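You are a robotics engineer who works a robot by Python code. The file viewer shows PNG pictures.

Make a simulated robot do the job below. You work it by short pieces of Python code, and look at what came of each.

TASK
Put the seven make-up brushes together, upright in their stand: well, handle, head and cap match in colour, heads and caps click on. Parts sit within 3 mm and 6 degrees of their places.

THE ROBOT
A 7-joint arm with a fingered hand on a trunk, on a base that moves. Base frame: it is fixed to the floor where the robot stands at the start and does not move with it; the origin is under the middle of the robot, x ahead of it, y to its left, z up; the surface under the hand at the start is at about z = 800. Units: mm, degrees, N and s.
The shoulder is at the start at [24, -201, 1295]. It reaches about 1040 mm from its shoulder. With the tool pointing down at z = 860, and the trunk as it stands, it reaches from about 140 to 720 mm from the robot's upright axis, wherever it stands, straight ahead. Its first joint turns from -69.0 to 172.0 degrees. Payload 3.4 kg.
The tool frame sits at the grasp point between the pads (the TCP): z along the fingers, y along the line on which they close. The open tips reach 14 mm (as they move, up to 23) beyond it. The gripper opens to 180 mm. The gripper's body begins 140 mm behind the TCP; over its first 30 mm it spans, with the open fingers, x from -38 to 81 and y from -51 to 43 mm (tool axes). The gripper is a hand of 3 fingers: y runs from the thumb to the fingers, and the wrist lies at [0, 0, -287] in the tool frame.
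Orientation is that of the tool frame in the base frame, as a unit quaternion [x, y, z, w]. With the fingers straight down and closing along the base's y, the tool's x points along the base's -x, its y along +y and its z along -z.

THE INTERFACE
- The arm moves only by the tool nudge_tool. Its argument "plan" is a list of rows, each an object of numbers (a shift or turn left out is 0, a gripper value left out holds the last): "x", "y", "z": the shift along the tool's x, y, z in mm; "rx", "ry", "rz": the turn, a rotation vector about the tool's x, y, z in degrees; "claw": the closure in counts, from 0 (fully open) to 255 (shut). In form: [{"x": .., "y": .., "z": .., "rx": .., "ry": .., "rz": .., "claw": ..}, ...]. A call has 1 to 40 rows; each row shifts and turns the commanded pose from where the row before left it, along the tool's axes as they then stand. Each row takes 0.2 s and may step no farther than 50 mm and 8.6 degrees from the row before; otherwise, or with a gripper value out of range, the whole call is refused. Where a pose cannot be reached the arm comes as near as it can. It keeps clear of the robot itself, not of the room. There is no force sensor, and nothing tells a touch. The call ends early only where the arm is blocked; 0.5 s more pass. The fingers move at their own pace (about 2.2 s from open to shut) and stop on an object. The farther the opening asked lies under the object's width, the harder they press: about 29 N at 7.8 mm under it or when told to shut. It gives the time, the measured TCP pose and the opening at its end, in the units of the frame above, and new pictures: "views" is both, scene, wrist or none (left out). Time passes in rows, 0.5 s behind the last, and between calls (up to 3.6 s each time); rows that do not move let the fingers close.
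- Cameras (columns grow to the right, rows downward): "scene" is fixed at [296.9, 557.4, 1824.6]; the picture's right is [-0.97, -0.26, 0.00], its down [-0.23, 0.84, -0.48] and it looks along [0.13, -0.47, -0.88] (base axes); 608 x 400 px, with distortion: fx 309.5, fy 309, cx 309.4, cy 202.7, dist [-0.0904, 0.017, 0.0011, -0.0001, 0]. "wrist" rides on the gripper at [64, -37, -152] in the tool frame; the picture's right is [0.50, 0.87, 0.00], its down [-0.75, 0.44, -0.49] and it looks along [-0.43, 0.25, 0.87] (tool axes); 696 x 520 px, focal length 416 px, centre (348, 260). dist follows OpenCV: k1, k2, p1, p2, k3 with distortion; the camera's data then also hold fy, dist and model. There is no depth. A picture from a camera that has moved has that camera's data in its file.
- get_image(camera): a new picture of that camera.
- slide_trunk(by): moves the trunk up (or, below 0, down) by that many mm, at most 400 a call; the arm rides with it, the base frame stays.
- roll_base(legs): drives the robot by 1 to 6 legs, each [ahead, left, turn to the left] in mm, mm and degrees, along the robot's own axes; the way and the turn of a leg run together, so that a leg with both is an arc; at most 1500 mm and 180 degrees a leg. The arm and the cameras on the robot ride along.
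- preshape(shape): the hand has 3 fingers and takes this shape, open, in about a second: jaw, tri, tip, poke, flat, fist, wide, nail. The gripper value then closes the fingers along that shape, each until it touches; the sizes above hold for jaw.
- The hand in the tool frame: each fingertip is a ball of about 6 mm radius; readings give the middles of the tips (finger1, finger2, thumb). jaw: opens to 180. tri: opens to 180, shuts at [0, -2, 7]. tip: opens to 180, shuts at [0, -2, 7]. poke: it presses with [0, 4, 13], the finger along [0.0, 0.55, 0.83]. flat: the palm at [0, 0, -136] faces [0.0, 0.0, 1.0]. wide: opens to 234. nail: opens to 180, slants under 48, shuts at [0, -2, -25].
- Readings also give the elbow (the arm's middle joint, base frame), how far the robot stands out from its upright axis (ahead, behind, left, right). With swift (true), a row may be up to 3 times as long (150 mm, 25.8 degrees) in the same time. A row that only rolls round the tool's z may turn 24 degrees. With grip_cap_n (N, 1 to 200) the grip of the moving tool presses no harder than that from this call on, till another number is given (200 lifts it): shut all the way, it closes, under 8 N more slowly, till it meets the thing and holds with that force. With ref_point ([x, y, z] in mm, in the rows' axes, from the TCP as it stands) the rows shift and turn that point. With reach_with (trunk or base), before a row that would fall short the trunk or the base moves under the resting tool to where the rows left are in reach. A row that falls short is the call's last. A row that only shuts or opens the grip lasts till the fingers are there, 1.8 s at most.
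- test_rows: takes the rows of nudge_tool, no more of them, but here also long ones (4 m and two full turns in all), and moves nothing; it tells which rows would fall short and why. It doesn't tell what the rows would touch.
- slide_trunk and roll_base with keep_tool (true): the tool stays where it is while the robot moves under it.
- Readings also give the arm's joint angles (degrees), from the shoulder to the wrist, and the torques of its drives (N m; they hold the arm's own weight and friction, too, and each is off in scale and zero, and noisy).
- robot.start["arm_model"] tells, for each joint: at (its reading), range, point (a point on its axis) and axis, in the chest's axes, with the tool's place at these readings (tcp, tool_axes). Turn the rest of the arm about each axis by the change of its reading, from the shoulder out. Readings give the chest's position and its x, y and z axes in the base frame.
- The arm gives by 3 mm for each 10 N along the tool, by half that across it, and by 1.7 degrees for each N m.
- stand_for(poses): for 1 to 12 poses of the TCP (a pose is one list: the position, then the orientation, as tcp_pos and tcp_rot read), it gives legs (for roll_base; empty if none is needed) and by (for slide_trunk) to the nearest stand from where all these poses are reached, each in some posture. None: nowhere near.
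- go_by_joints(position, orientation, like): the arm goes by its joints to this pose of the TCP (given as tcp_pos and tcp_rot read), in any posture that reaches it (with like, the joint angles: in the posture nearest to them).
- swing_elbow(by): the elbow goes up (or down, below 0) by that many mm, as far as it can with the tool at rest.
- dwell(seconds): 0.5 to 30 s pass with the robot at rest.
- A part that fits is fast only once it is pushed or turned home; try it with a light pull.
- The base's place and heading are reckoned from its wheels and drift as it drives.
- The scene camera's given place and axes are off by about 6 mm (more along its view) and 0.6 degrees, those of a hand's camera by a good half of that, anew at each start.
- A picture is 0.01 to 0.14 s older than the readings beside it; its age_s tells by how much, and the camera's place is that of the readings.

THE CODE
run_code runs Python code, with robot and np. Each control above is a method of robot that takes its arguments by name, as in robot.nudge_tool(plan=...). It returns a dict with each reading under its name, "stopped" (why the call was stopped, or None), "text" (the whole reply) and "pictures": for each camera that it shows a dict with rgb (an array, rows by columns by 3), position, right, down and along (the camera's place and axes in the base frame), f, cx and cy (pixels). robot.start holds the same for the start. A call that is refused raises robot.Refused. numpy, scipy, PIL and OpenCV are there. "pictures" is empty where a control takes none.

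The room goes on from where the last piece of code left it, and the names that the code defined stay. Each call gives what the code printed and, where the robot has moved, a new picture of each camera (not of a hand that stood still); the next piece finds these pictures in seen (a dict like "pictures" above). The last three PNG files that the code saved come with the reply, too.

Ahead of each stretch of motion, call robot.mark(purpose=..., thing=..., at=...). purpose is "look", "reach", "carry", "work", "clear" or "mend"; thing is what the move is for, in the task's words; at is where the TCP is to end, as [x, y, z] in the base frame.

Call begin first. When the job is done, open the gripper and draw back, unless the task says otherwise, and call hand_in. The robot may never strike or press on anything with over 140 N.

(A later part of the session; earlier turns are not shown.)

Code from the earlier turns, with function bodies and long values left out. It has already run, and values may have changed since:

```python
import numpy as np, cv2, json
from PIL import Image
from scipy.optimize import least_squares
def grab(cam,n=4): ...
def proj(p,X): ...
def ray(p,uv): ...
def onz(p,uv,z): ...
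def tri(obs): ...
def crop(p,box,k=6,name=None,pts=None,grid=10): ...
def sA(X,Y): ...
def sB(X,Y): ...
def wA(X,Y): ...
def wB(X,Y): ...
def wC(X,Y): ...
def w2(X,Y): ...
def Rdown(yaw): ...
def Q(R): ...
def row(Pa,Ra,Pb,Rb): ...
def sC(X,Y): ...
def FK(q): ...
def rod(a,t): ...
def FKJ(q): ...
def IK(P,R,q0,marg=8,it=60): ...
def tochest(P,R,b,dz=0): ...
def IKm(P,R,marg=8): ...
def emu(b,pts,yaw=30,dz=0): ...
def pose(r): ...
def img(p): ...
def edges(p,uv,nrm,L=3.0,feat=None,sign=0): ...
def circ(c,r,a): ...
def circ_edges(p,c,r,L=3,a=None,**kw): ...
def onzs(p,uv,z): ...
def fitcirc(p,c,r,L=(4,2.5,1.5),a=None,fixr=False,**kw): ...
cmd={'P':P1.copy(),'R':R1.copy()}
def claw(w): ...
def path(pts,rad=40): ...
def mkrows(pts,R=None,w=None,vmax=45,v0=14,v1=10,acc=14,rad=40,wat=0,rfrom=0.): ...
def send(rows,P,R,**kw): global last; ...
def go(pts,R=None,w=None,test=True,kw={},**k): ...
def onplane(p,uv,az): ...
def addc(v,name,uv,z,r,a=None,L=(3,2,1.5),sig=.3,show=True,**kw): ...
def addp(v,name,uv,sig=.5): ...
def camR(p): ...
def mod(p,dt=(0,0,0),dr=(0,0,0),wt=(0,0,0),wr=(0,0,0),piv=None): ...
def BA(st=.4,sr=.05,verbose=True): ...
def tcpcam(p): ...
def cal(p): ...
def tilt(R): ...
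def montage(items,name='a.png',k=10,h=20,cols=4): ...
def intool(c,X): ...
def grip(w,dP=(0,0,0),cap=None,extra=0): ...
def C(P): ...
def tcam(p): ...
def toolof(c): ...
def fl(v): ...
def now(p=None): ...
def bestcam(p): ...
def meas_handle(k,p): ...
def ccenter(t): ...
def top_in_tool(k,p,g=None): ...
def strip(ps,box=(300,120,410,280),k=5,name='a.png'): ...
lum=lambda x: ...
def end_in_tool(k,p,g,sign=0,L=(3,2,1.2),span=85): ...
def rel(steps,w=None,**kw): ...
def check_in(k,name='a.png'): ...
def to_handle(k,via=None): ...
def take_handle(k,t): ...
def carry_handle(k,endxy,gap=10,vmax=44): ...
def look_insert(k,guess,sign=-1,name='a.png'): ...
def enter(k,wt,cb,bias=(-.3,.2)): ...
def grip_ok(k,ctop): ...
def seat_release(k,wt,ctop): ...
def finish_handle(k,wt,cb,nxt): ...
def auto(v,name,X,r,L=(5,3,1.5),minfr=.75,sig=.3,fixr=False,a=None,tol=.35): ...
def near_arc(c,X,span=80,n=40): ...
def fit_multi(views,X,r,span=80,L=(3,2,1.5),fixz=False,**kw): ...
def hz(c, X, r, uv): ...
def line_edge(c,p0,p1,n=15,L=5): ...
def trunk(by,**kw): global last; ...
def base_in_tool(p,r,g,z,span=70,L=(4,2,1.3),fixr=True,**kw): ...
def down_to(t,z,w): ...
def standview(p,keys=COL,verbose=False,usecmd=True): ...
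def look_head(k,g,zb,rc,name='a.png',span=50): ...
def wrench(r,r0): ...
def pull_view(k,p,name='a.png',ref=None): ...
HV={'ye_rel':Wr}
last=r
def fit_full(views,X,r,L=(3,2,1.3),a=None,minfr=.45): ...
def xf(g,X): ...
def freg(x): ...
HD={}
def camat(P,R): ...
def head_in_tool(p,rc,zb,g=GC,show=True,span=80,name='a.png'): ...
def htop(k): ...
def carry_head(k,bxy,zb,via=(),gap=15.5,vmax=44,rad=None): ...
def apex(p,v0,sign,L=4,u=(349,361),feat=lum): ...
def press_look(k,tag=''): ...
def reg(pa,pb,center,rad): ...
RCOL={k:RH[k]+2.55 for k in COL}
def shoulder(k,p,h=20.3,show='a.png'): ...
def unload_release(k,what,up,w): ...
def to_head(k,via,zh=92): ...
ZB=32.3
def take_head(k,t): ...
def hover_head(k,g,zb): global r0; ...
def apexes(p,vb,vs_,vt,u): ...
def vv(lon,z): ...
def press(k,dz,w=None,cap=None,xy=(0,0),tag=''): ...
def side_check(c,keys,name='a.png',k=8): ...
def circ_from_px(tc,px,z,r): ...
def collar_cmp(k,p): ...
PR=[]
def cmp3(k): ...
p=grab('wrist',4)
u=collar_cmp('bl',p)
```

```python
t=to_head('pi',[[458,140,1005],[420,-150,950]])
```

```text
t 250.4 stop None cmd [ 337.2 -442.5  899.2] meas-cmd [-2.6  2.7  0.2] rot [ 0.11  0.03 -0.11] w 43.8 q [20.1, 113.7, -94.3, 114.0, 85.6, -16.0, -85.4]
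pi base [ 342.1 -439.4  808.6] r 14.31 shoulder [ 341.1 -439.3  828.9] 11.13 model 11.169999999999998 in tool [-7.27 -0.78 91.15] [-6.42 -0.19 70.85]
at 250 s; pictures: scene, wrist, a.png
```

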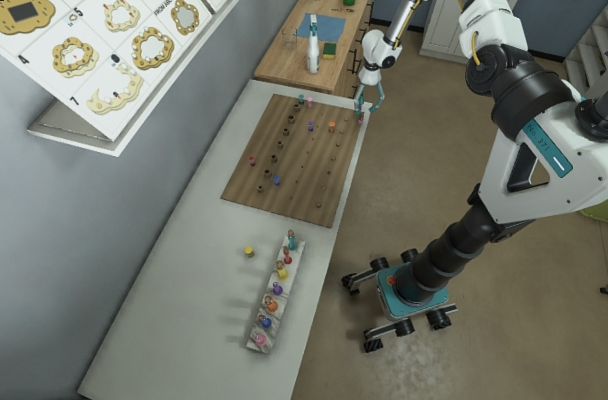

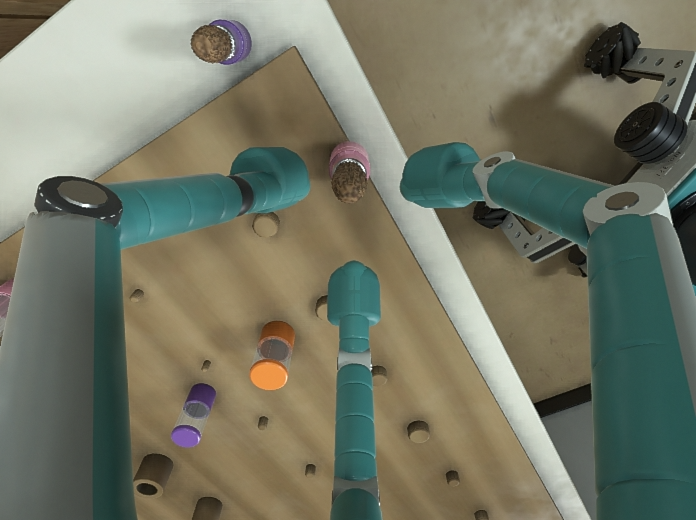

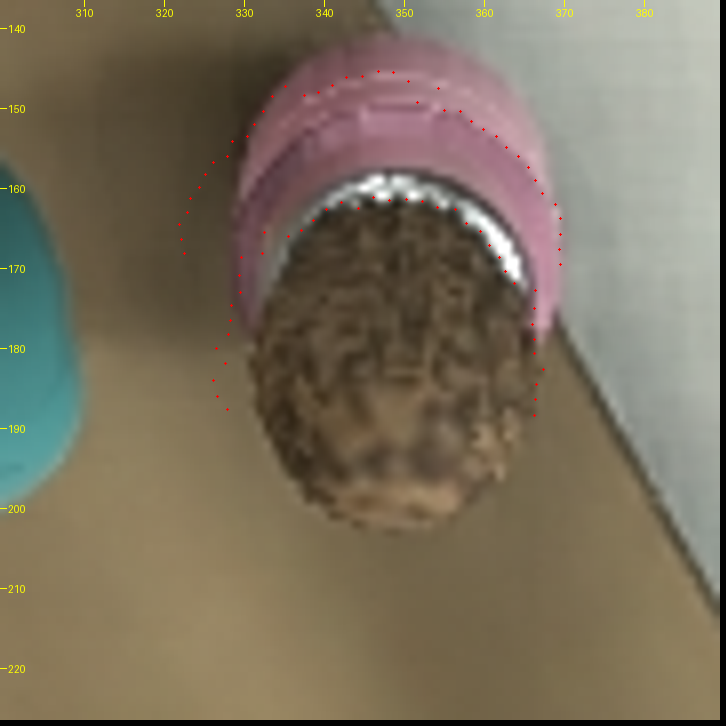

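```python
k='pi';p=HV['pi_hov'];c=bestcam(p)
g=onz(c,(349,166.5),828.9);print(g)
X2,r2,q2,E2=fit_multi([c],g,RCOL[k],fixz=True,span=110,L=(3,2,1.3))
X,r_,q,E=fit_multi([c],X2-[0,0,20.3],RCOL[k]-.15,fixz=True,span=80,L=(3,2,1.3))
print(X,r_,q,X2,r2,q2,intool(c,X),intool(c,X2))
t=(intool(c,X)+intool(c,X2)+[0,0,20.3])/2
g=onz(c,(232,42),820.9);print('purple guess',g)
Xp,rp,qp,Ep=fit_multi([c],g,RCOL['pu'],fixz=True,span=100,L=(4,2,1.3));print(Xp,rp,qp,RCOL['pu'])
montage([(p,proj(c,X+[0,0,20])[0],np.r_[E[0],E2[0]]),(p,proj(c,Xp)[0],Ep[0])],k=8,h=45)
```

```text
[ 335.76520981 -445.92059826  828.9       ]
[ 334.01616648 -449.90309159  808.6       ] 7.478551357413098 0.3267951807101288 [ 335.73012639 -447.58592865  828.9       ] 10.14468886241072 0.3326934917117912 [ 4.85043501 -6.15696357 91.16697603] [ 2.21356852 -4.92453933 70.87104126]
purple guess [ 353.62604958 -527.11047353  820.9       ]
[ 353.24427761 -527.39663708  820.9       ] 9.234227519679065 0.06045534621266846 9.95
at 250 s; pictures: a.png
```

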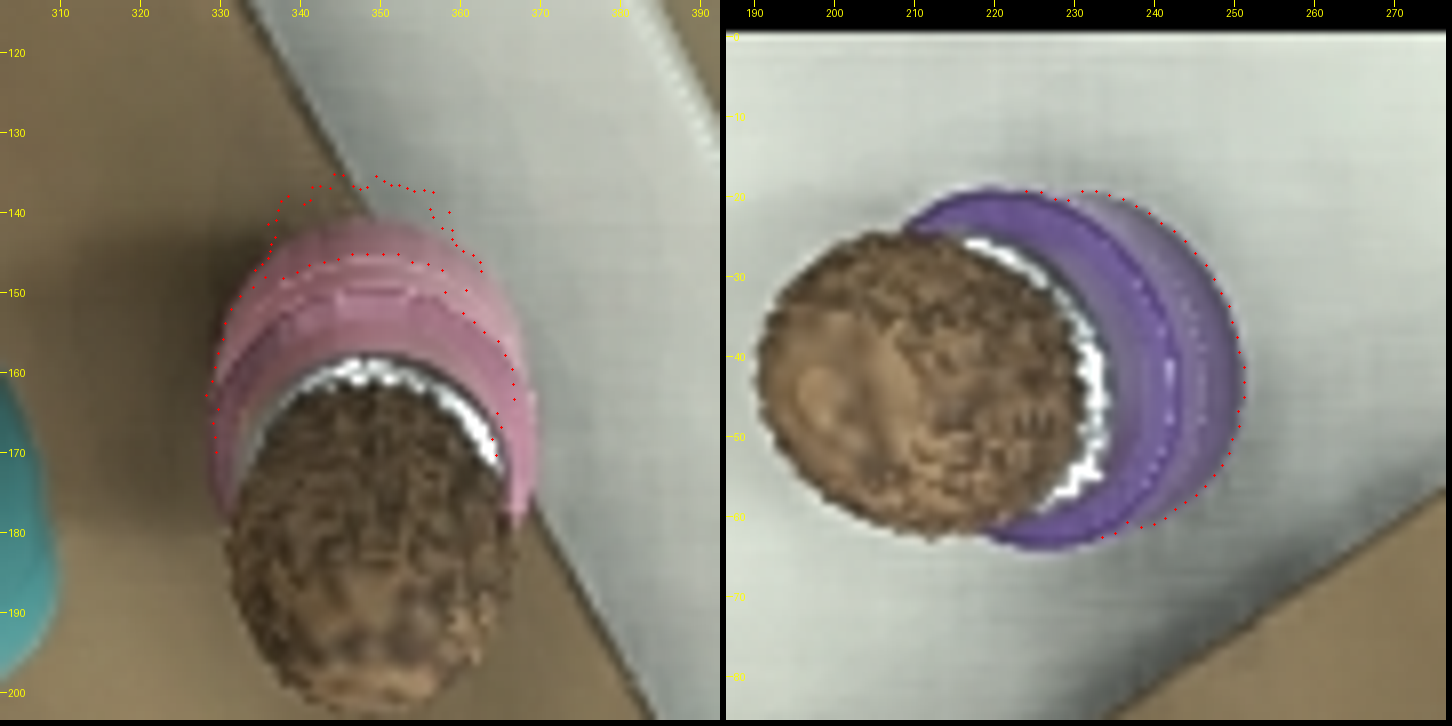

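```python
def circ_px(c,px,z,r,g):
    Q=onzs(c,np.array(px,float),z)[:,:2]
    o=least_squares(lambda c_:np.hypot(*(Q-c_).T)-r,np.array(g[:2],float));return np.r_[o.x,z],np.abs(o.fun).max()
X,e1=circ_px(c,[(349,140.8),(340,142.7),(358,142.8),(364,148),(367.3,155),(333.3,149)],808.6,RCOL[k]-.15,[337,-443])
X2,e2=circ_px(c,[(349,149.3),(340,151.5),(332.5,158),(328.7,169),(369.6,169),(366,159),(358,151.8)],828.9,RCOL[k],[337,-443])
print(X,e1,X2,e2,intool(c,X),intool(c,X2))
t=(intool(c,X)+intool(c,X2)+[0,0,20.3])/2
Xp,rp,qp,Ep=fit_multi([c],onz(c,(231,40.5),800.6),RCOL['pu']-.15,fixz=True,span=70,L=(3,2,1.3));print(Xp,rp,qp)
Xp2,e3=circ_px(c,[(220,19.2),(230,22),(238,29),(243.3,42),(241,54),(236,61),(226,64.3)],820.9,RCOL['pu'],Xp);print(Xp2,e3)
a=np.radians(np.arange(0,360,12))
montage([(p,proj(c,X+[0,0,20])[0],np.r_[proj(c,circ(X,RCOL[k]-.15,a)),proj(c,circ(X2,RCOL[k],a))]),(p,proj(c,Xp)[0],np.r_[proj(c,circ(Xp,RCOL['pu']-.15,a)),proj(c,circ(Xp2,RCOL['pu'],a))])],k=8,h=45)
```

```text
[ 336.73937768 -444.32895759  808.6       ] 0.128855122816681 [ 336.77867849 -444.25049385  828.9       ] 0.15735903309449562 [-0.2032158  -2.55871582 91.17568312] [-0.29992195 -2.49412176 70.87582656]
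[ 357.62595758 -529.51575136  800.6       ] 9.87438707446289 0.03996852958654884
[ 357.55216156 -529.39342125  820.9       ] 0.1585336676221143
at 250 s; pictures: a.png
```

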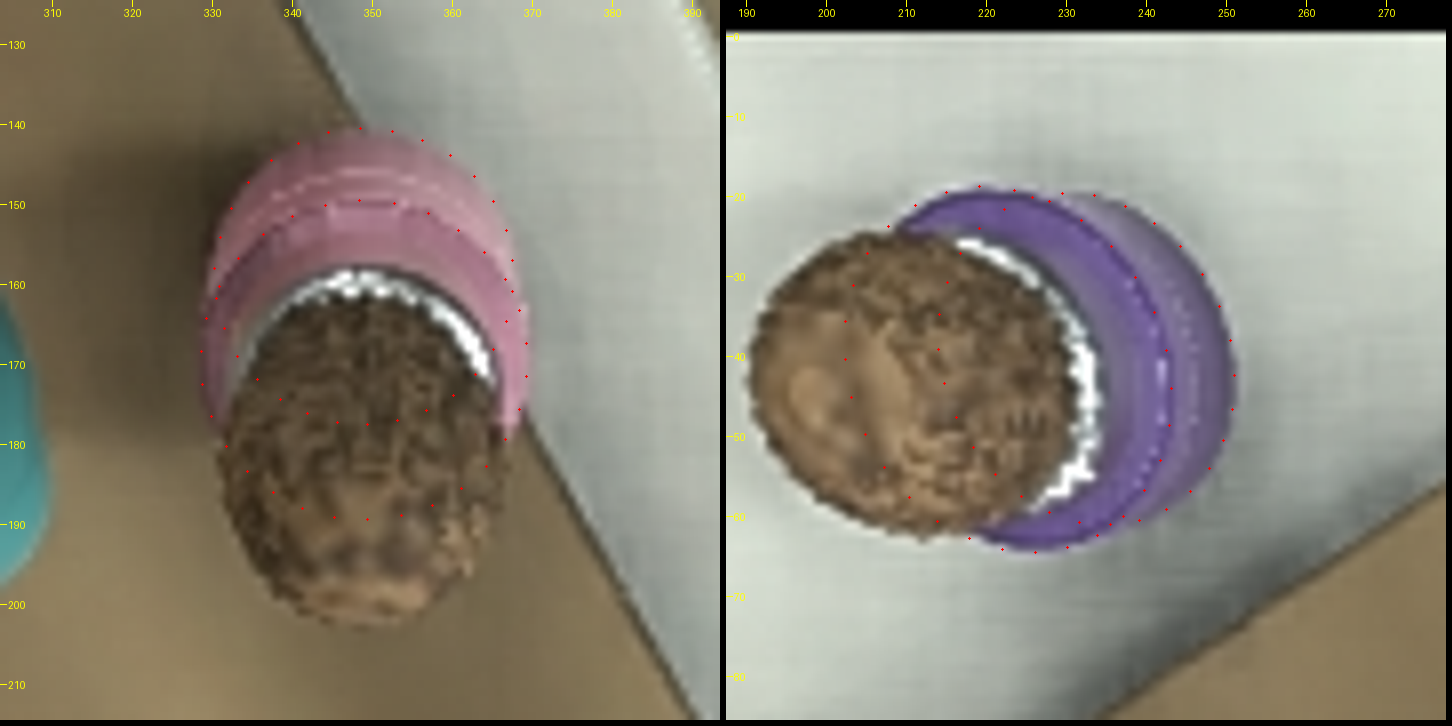

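```python
HD['pi']=np.array([336.75,-444.3,808.636]);HD['pu']=np.array([357.6,-529.45,800.636])
df=2*(RCOL[k]-1.9)
r=down_to(t,ZB,df+15)
p=grab('wrist',4);zc=intool(cal(p),HD[k])[2];zr=last['tcp_pos'][2]-.8-HD[k][2];z=(zc+zr+2*ZB)/4
print(zc,zr,z);HV['pi_pre']=p
Xb,Xs,rs=head_in_tool(p,RCOL[k],z)
```

```text
t 252.9 stop None cmd [ 339.  -444.   840.4] meas-cmd [-1.4  3.2  0.9] rot [ 0.11  0.03 -0.11] w 34.2 q [19.5, 105.3, -98.0, 107.2, 76.8, -12.0, -76.7]
32.85416500480204 31.864000000000033 32.32954125120052
base [ 1.13  0.03 32.33] 0.06 shoulder [ 1.7  -0.01 12.03] r 11.07 0.12
at 253 s; pictures: scene, wrist, a.png
```

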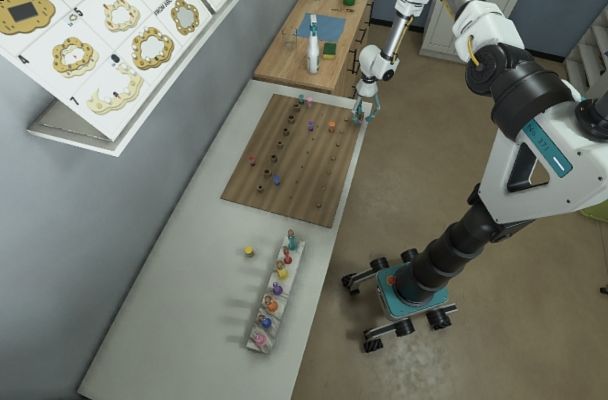

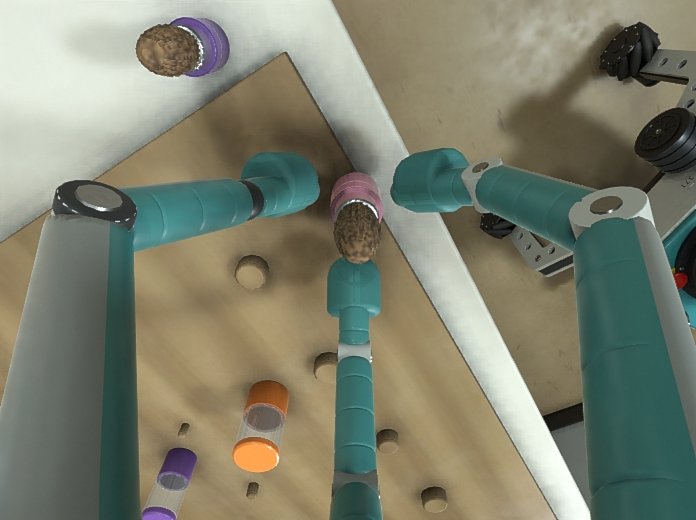

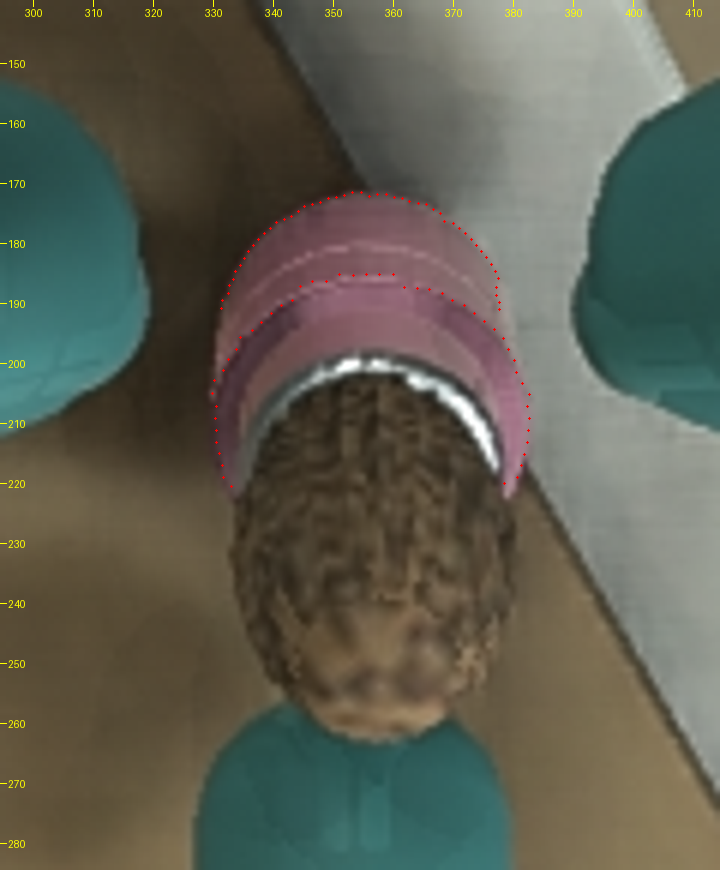

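```python
r=grip(df-7.5,cmd['R']@np.array([.3,.8,0]),cap=6,extra=1);print(ccenter(r['fingertips']))
p2=grab('wrist',4);zb=z;Xb,Xs,rs=head_in_tool(p2,RCOL[k],zb,span=45,show=False)
strip([p,p2],(305,145,405,285),6);HV[k+'_g']=p2
```

```text
t 254.4 stop None cmd [ 338.3 -443.4  840.4] meas-cmd [-3.   2.4  1.2] rot [ 0.11  0.03 -0.11] w 18.0 q [19.6, 105.4, -98.2, 107.3, 76.1, -11.9, -76.2]
tips [[12.5, 7.1, 7.5], [-11.7, 7.7, 6.8], [0.7, -13.6, 5.6]]
(array([0.2, 0.4]), np.float64(14.0))
base [ 1.18 -1.41 32.33] 0.05 shoulder [ 2.43 -0.64 12.03] r 10.22 0.19
at 254 s; pictures: scene, wrist, a.png
```

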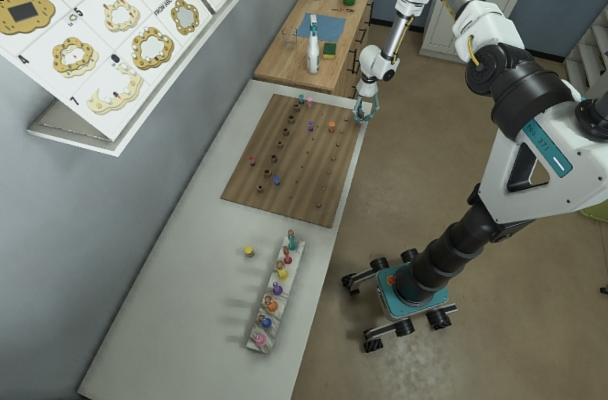

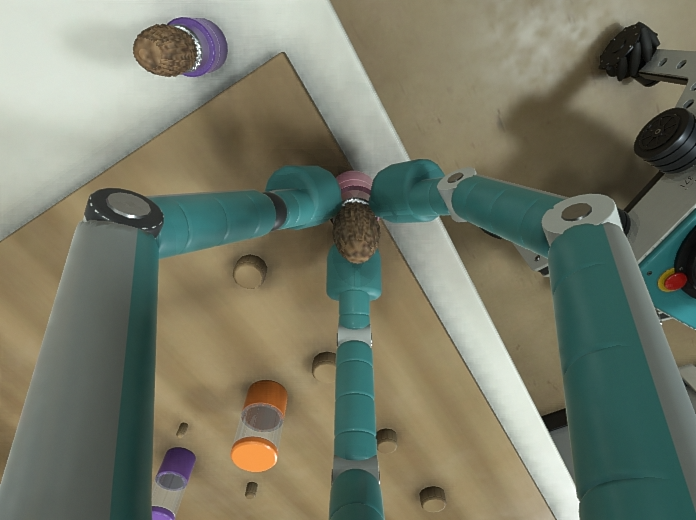

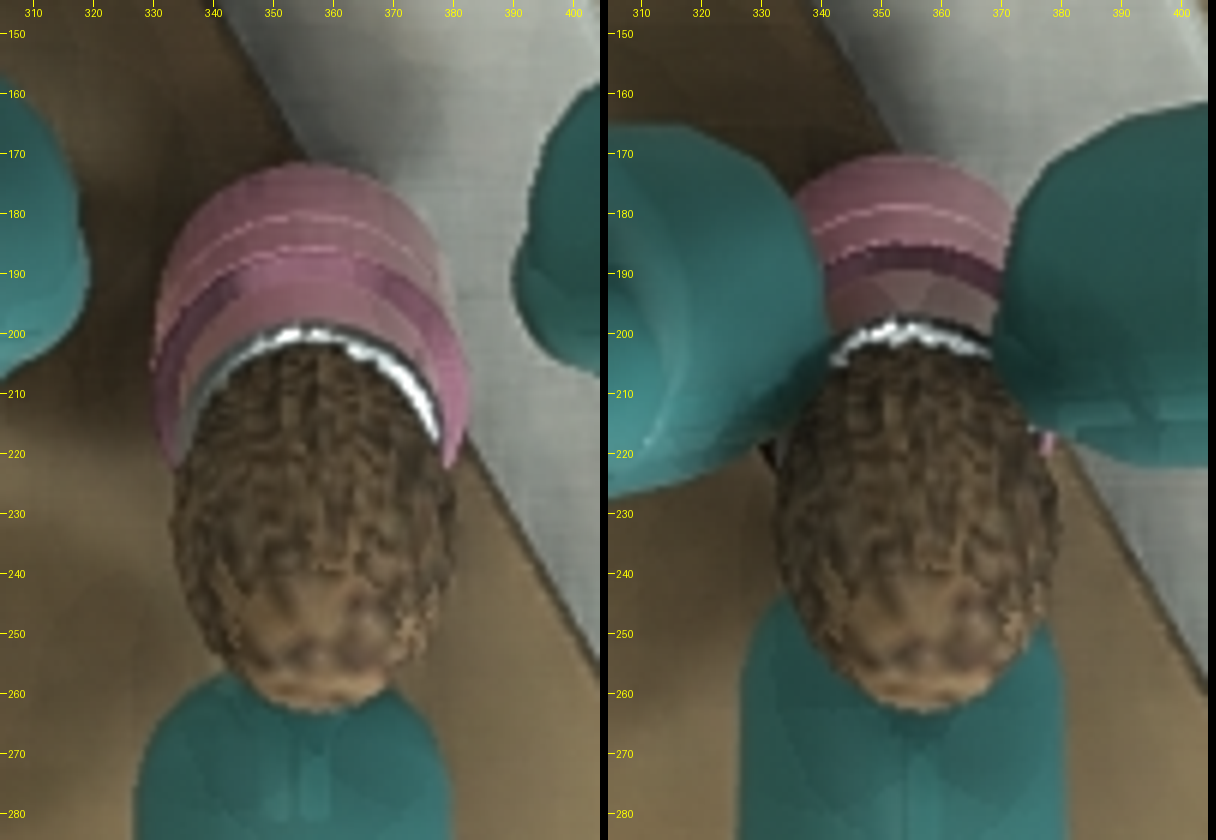

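```python
p0=now()
r=carry_head('pi',Xb[:2],zb,via=[[p0[0],p0[1],890],[425,-140,950],[462,130,1012],[463,504,1014]],rad=[30,80,90,16,16],vmax=48)
ht,Xt,Xb=hover_head('pi',Xb[:2],zb)
print(ht,Xt,Xb)
strip([HV['pi_g'],HV['pi_h']],(315,150,395,270),7,'c.png')
```

```text
t 261.5 stop None cmd [464.3 516.8 956.8] meas-cmd [-2.5  2.9  2.8] rot [ 0.    0.   -0.11] w 14.5 q [68.1, -6.7, -75.4, 47.2, 62.3, -87.1, -36.2]
wells ['bl', 'pi'] tool-cmd [-1.55  1.48  1.61] tilt [ 0.09 -0.04] handle top in tool [ 1.2  -2.02 48.04] base [ 1.13 -2.36 32.33] 0.07 diff [ 0.07  0.34 15.71] [[11.4, 5.8, 7.5], [-11.0, 6.4, 6.2], [-0.7, -12.9, 6.6]]
top edge [ 0.9  -2.39 48.04] 0.1
[ 1.19748124 -2.02324645 48.04238015] [ 0.89870533 -2.39264409 48.04238015] [ 1.12915872 -2.36226103 32.32954125]
at 262 s; pictures: scene, wrist, b.png, a.png, c.png
```

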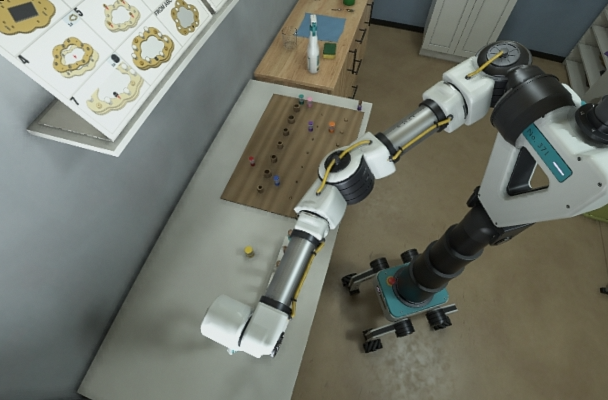

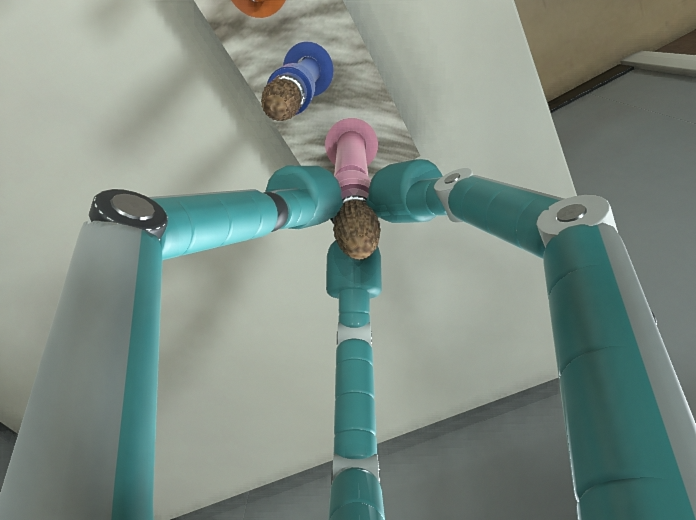

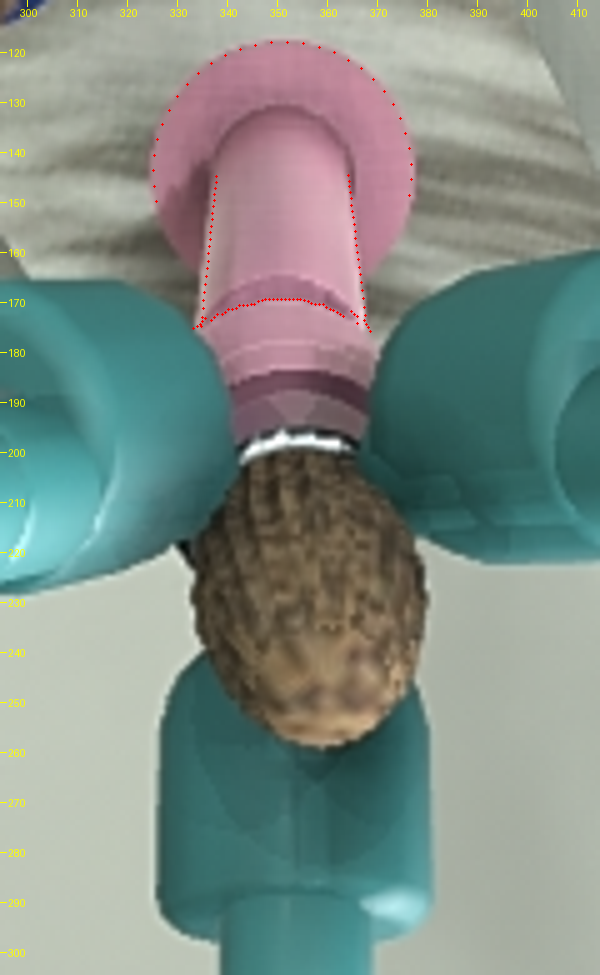

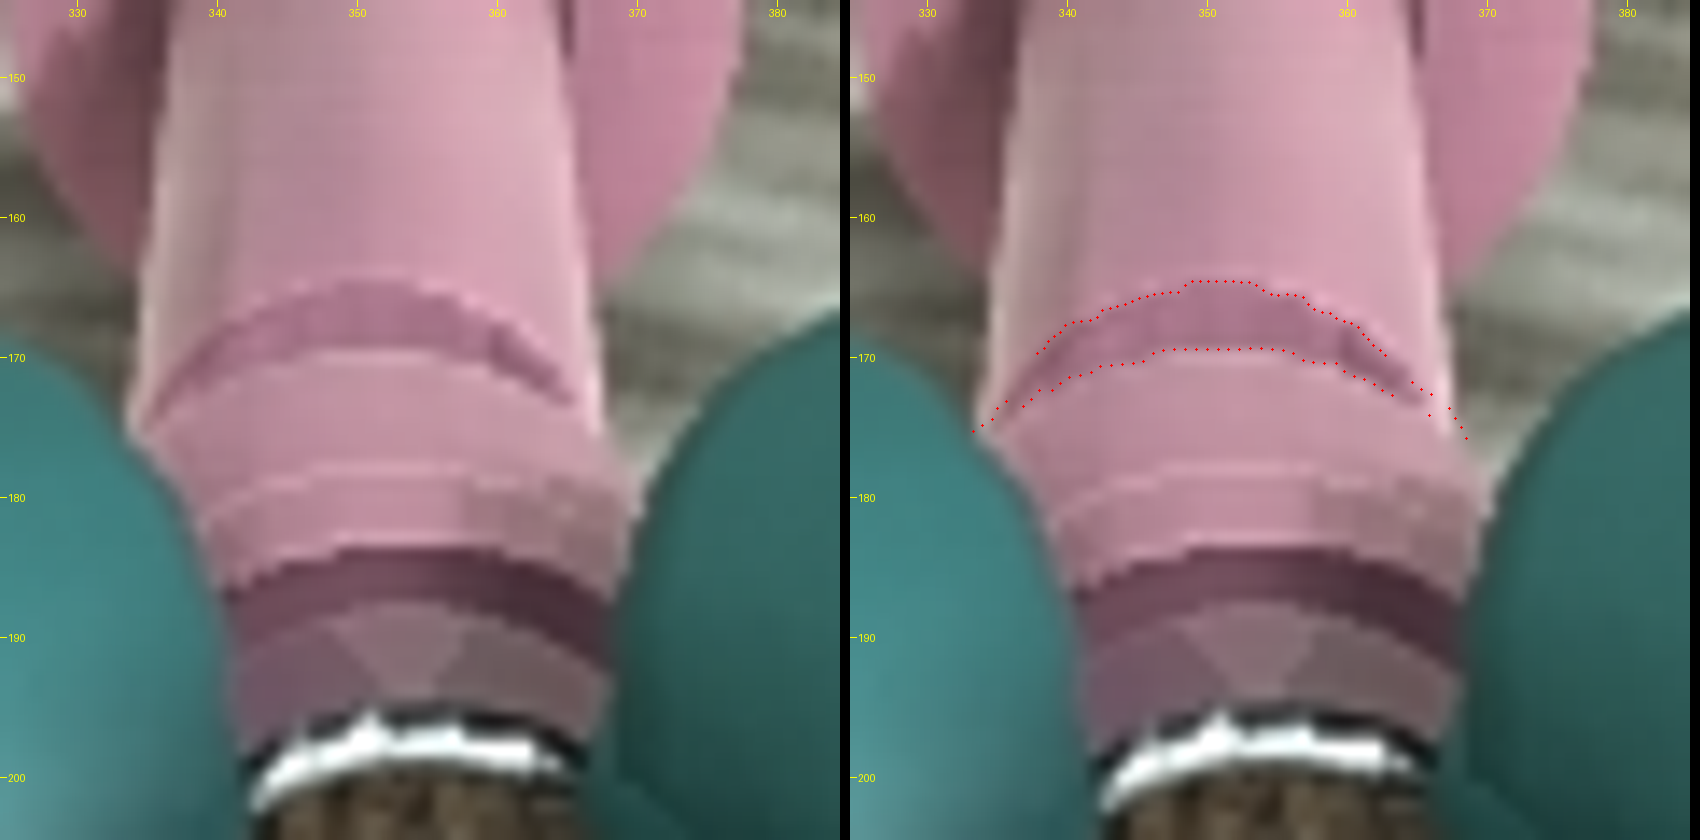

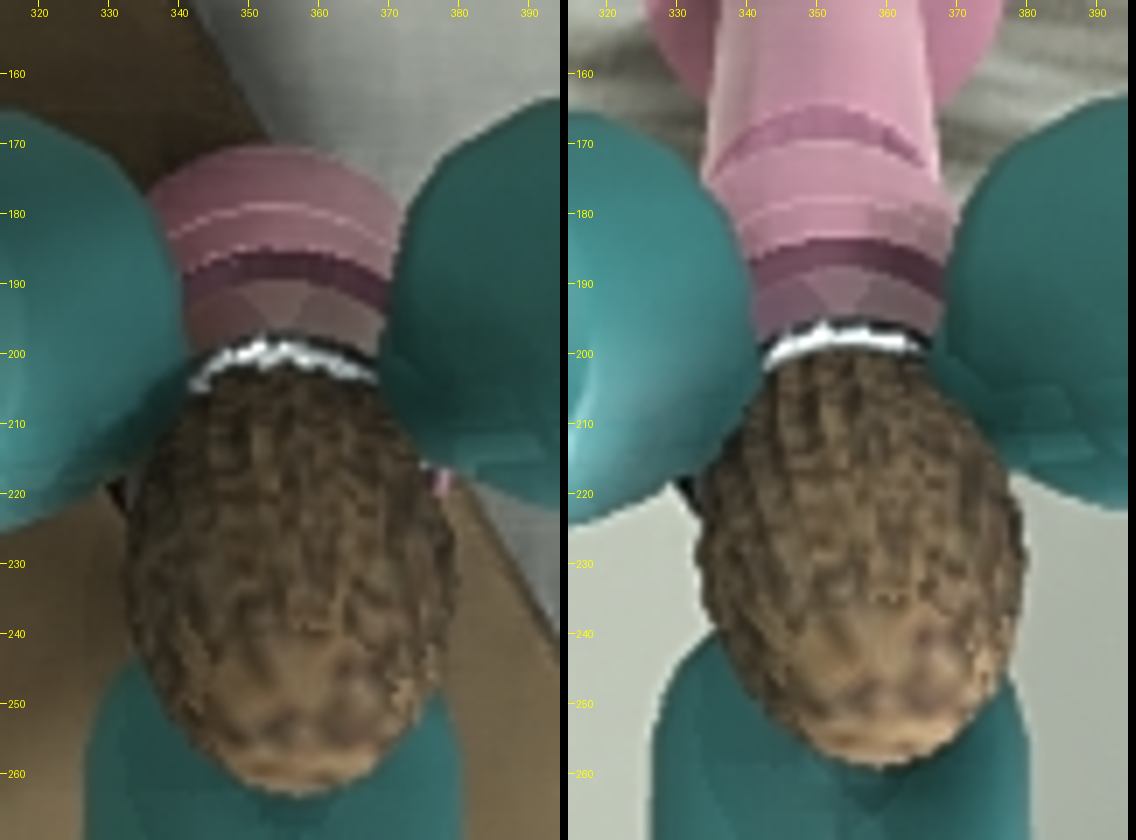

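```python
PR=[]
robot.mark(purpose='work',thing='pink head',at=fl(htop('pi')+[0,0,31]))
r=rel([(.6,-.25,2.3),(0,0,2.5),(0,0,2.5),(0,0,2.4)])
p,ht=press_look('pi','lowered')
strip([HV['pi_h'],p],(315,140,395,270),7)
```

```text
t 262.6 stop None cmd [463.9 516.3 947.1] meas-cmd [-2.2  2.6  6.3] rot [ 0.11  0.03 -0.11] w 15.3 q [67.6, -7.0, -75.6, 46.3, 62.0, -86.4, -36.7]
lowered top in tool [ 0.6  -1.69 41.61] give [-1.58  1.31  4.88] F [-0.3 -1.   5. ] w 15.3 tips (array([ 0. , -0.1]), np.float64(12.8)) [7.5 6.2 6.6] 2
at 263 s; pictures: scene, wrist, a.png
```

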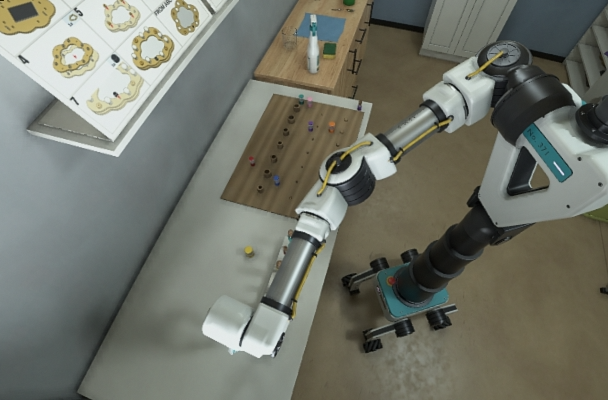

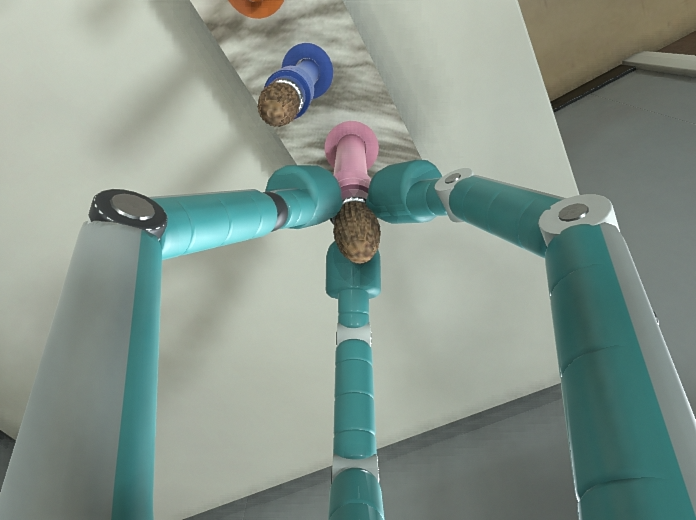

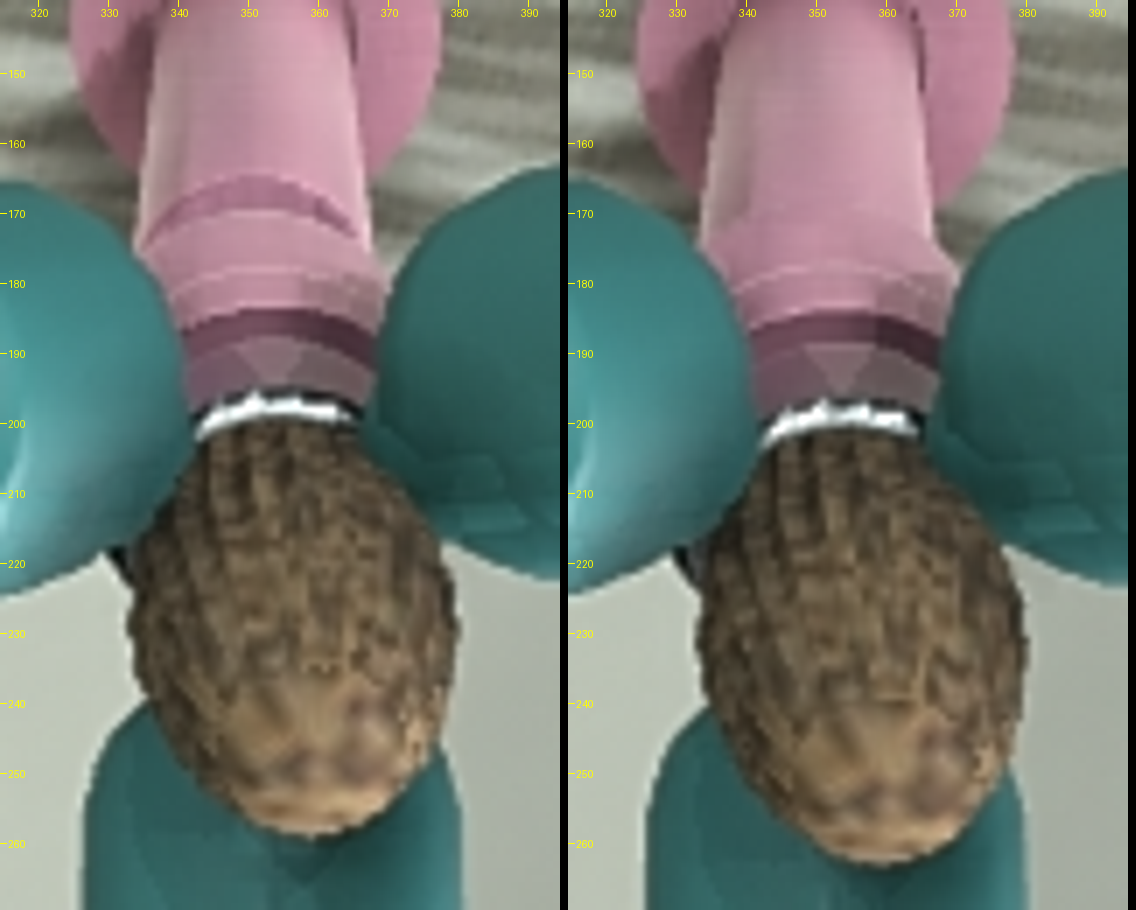

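```python
p,ht=press('pi',8,w=6.5,cap=18,tag='press');cmp3('pi')
```

```text
t 264.1 stop None cmd [463.9 516.3 939.1] meas-cmd [-1.9  3.1  6.5] rot [ 0.06 -0.22 -0.11] w 17.1 q [67.3, -7.6, -75.8, 44.8, 61.8, -85.4, -37.4]
press top in tool [ 1.33 -1.46 34.42] give [-0.8   1.48  5.69] F [-0.4 -1.   8.7] w 17.1 tips (array([0. , 0.2]), np.float64(11.0)) [5.9 5.6 5.2] 2
apex rows expected [np.float64(165.6), np.float64(179.2)]
apex rows expected [np.float64(168.5), np.float64(182.8)]
at 264 s; pictures: scene, wrist, b.png, a.png
```

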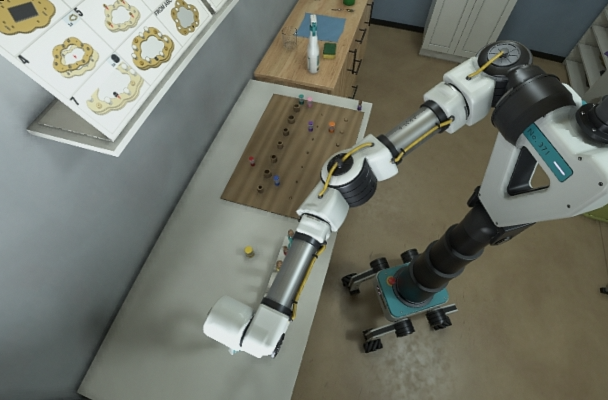

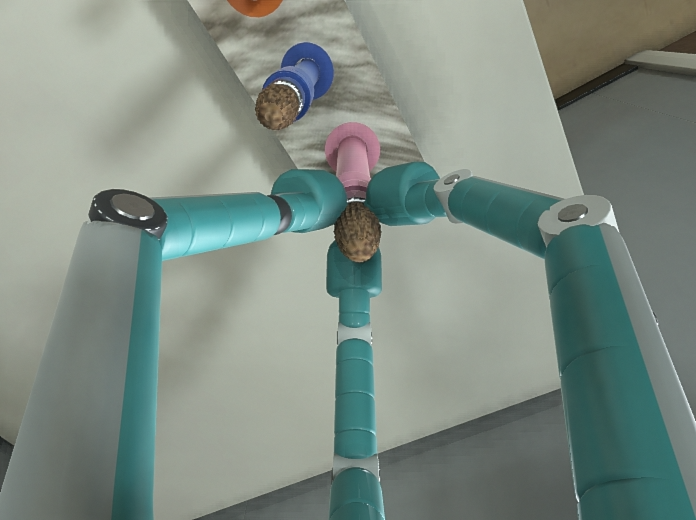

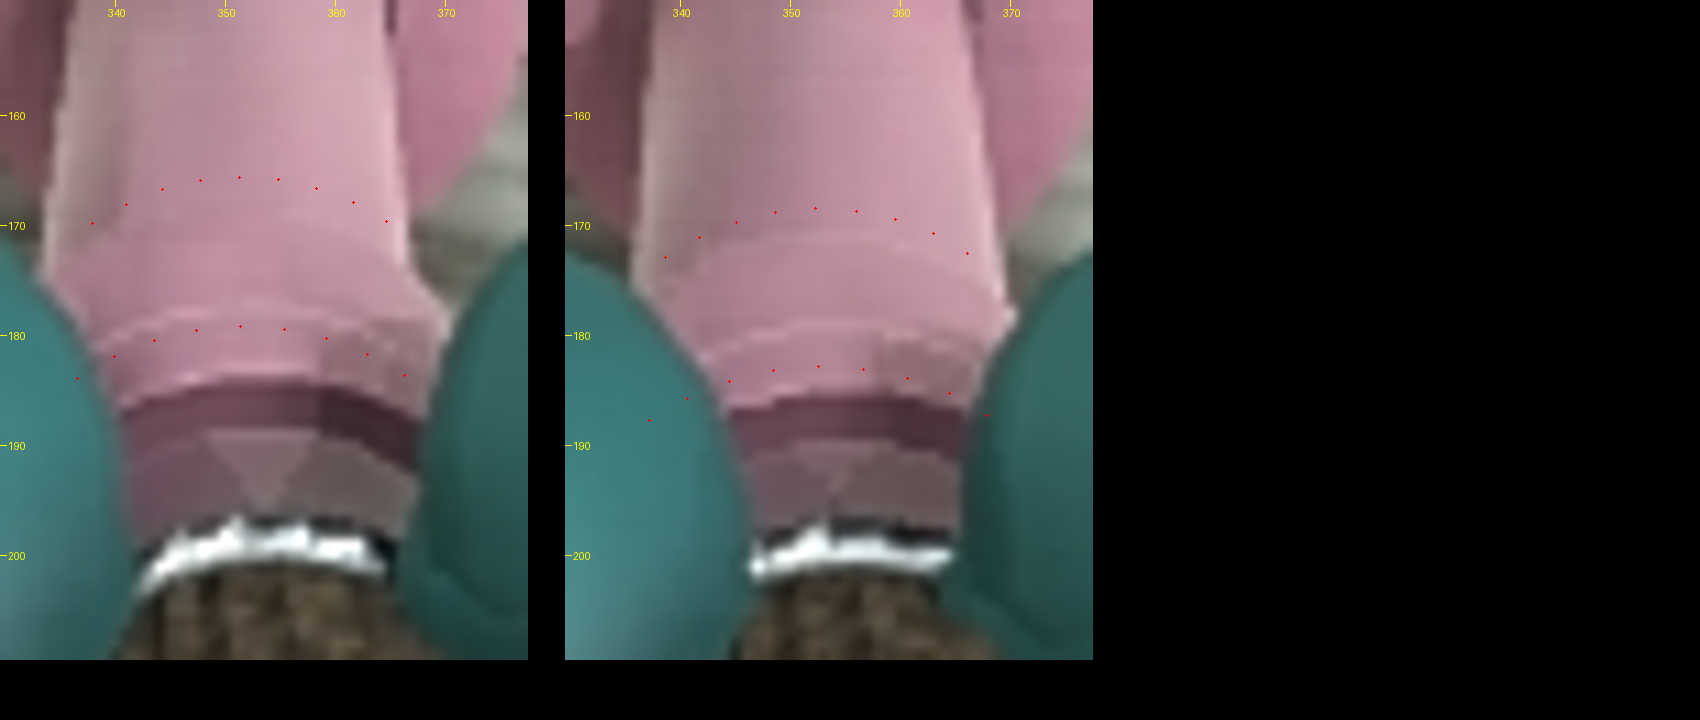

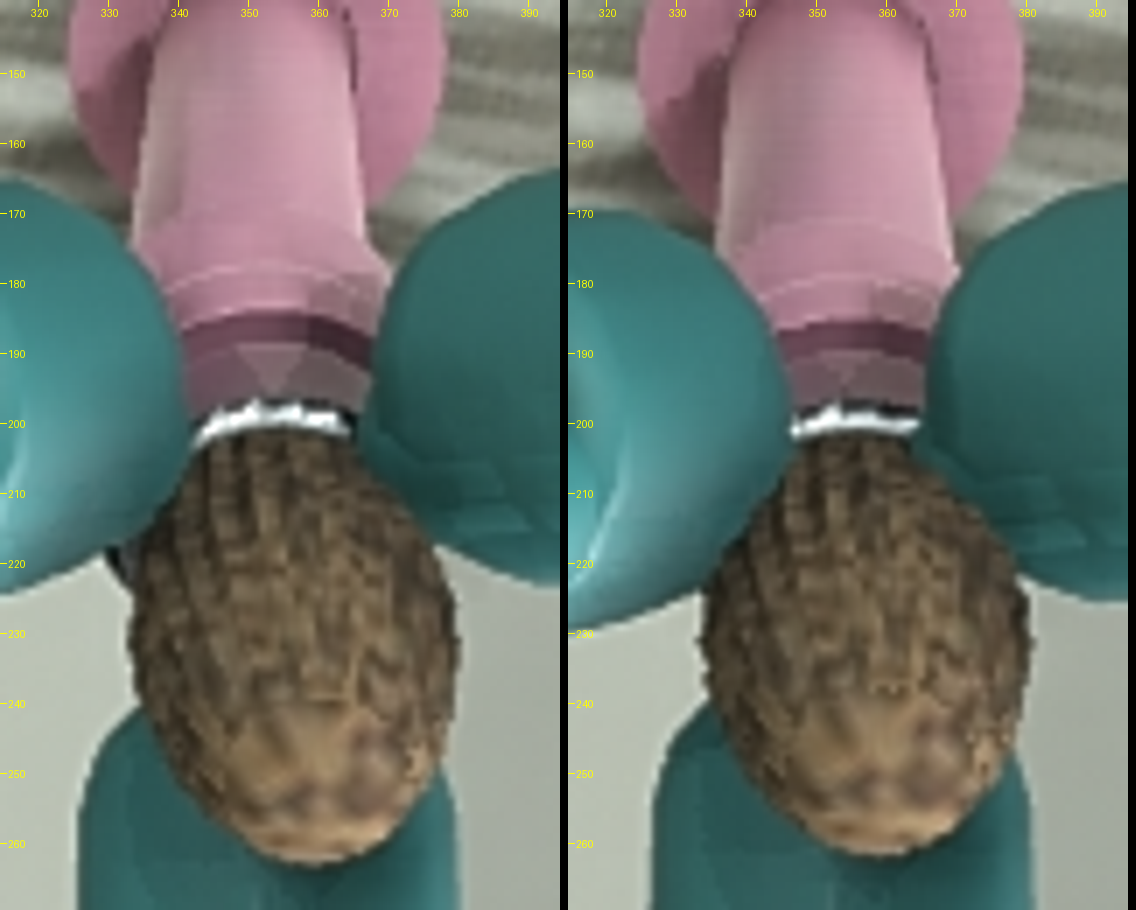

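```python
p,ht=press('pi',6.5,tag='press2');cmp3('pi')
```

```text
t 265.4 stop None cmd [463.9 516.3 932.6] meas-cmd [-2.2  3.  13.1] rot [ 0.2  -0.3  -0.11] w 16.8 q [67.4, -8.3, -75.8, 43.3, 61.8, -84.9, -38.2]
press2 top in tool [ 1.48 -2.09 34.67] give [-1.07  1.99 12.45] F [-0.5 -1.4 18.7] w 16.8 tips (array([0. , 0.2]), np.float64(11.0)) [5.9 5.6 5.2] 2
apex rows expected [np.float64(165.6), np.float64(179.2)]
apex rows expected [np.float64(168.5), np.float64(182.8)]
apex rows expected [np.float64(167.4), np.float64(181.8)]
at 265 s; pictures: scene, wrist, b.png, a.png
```

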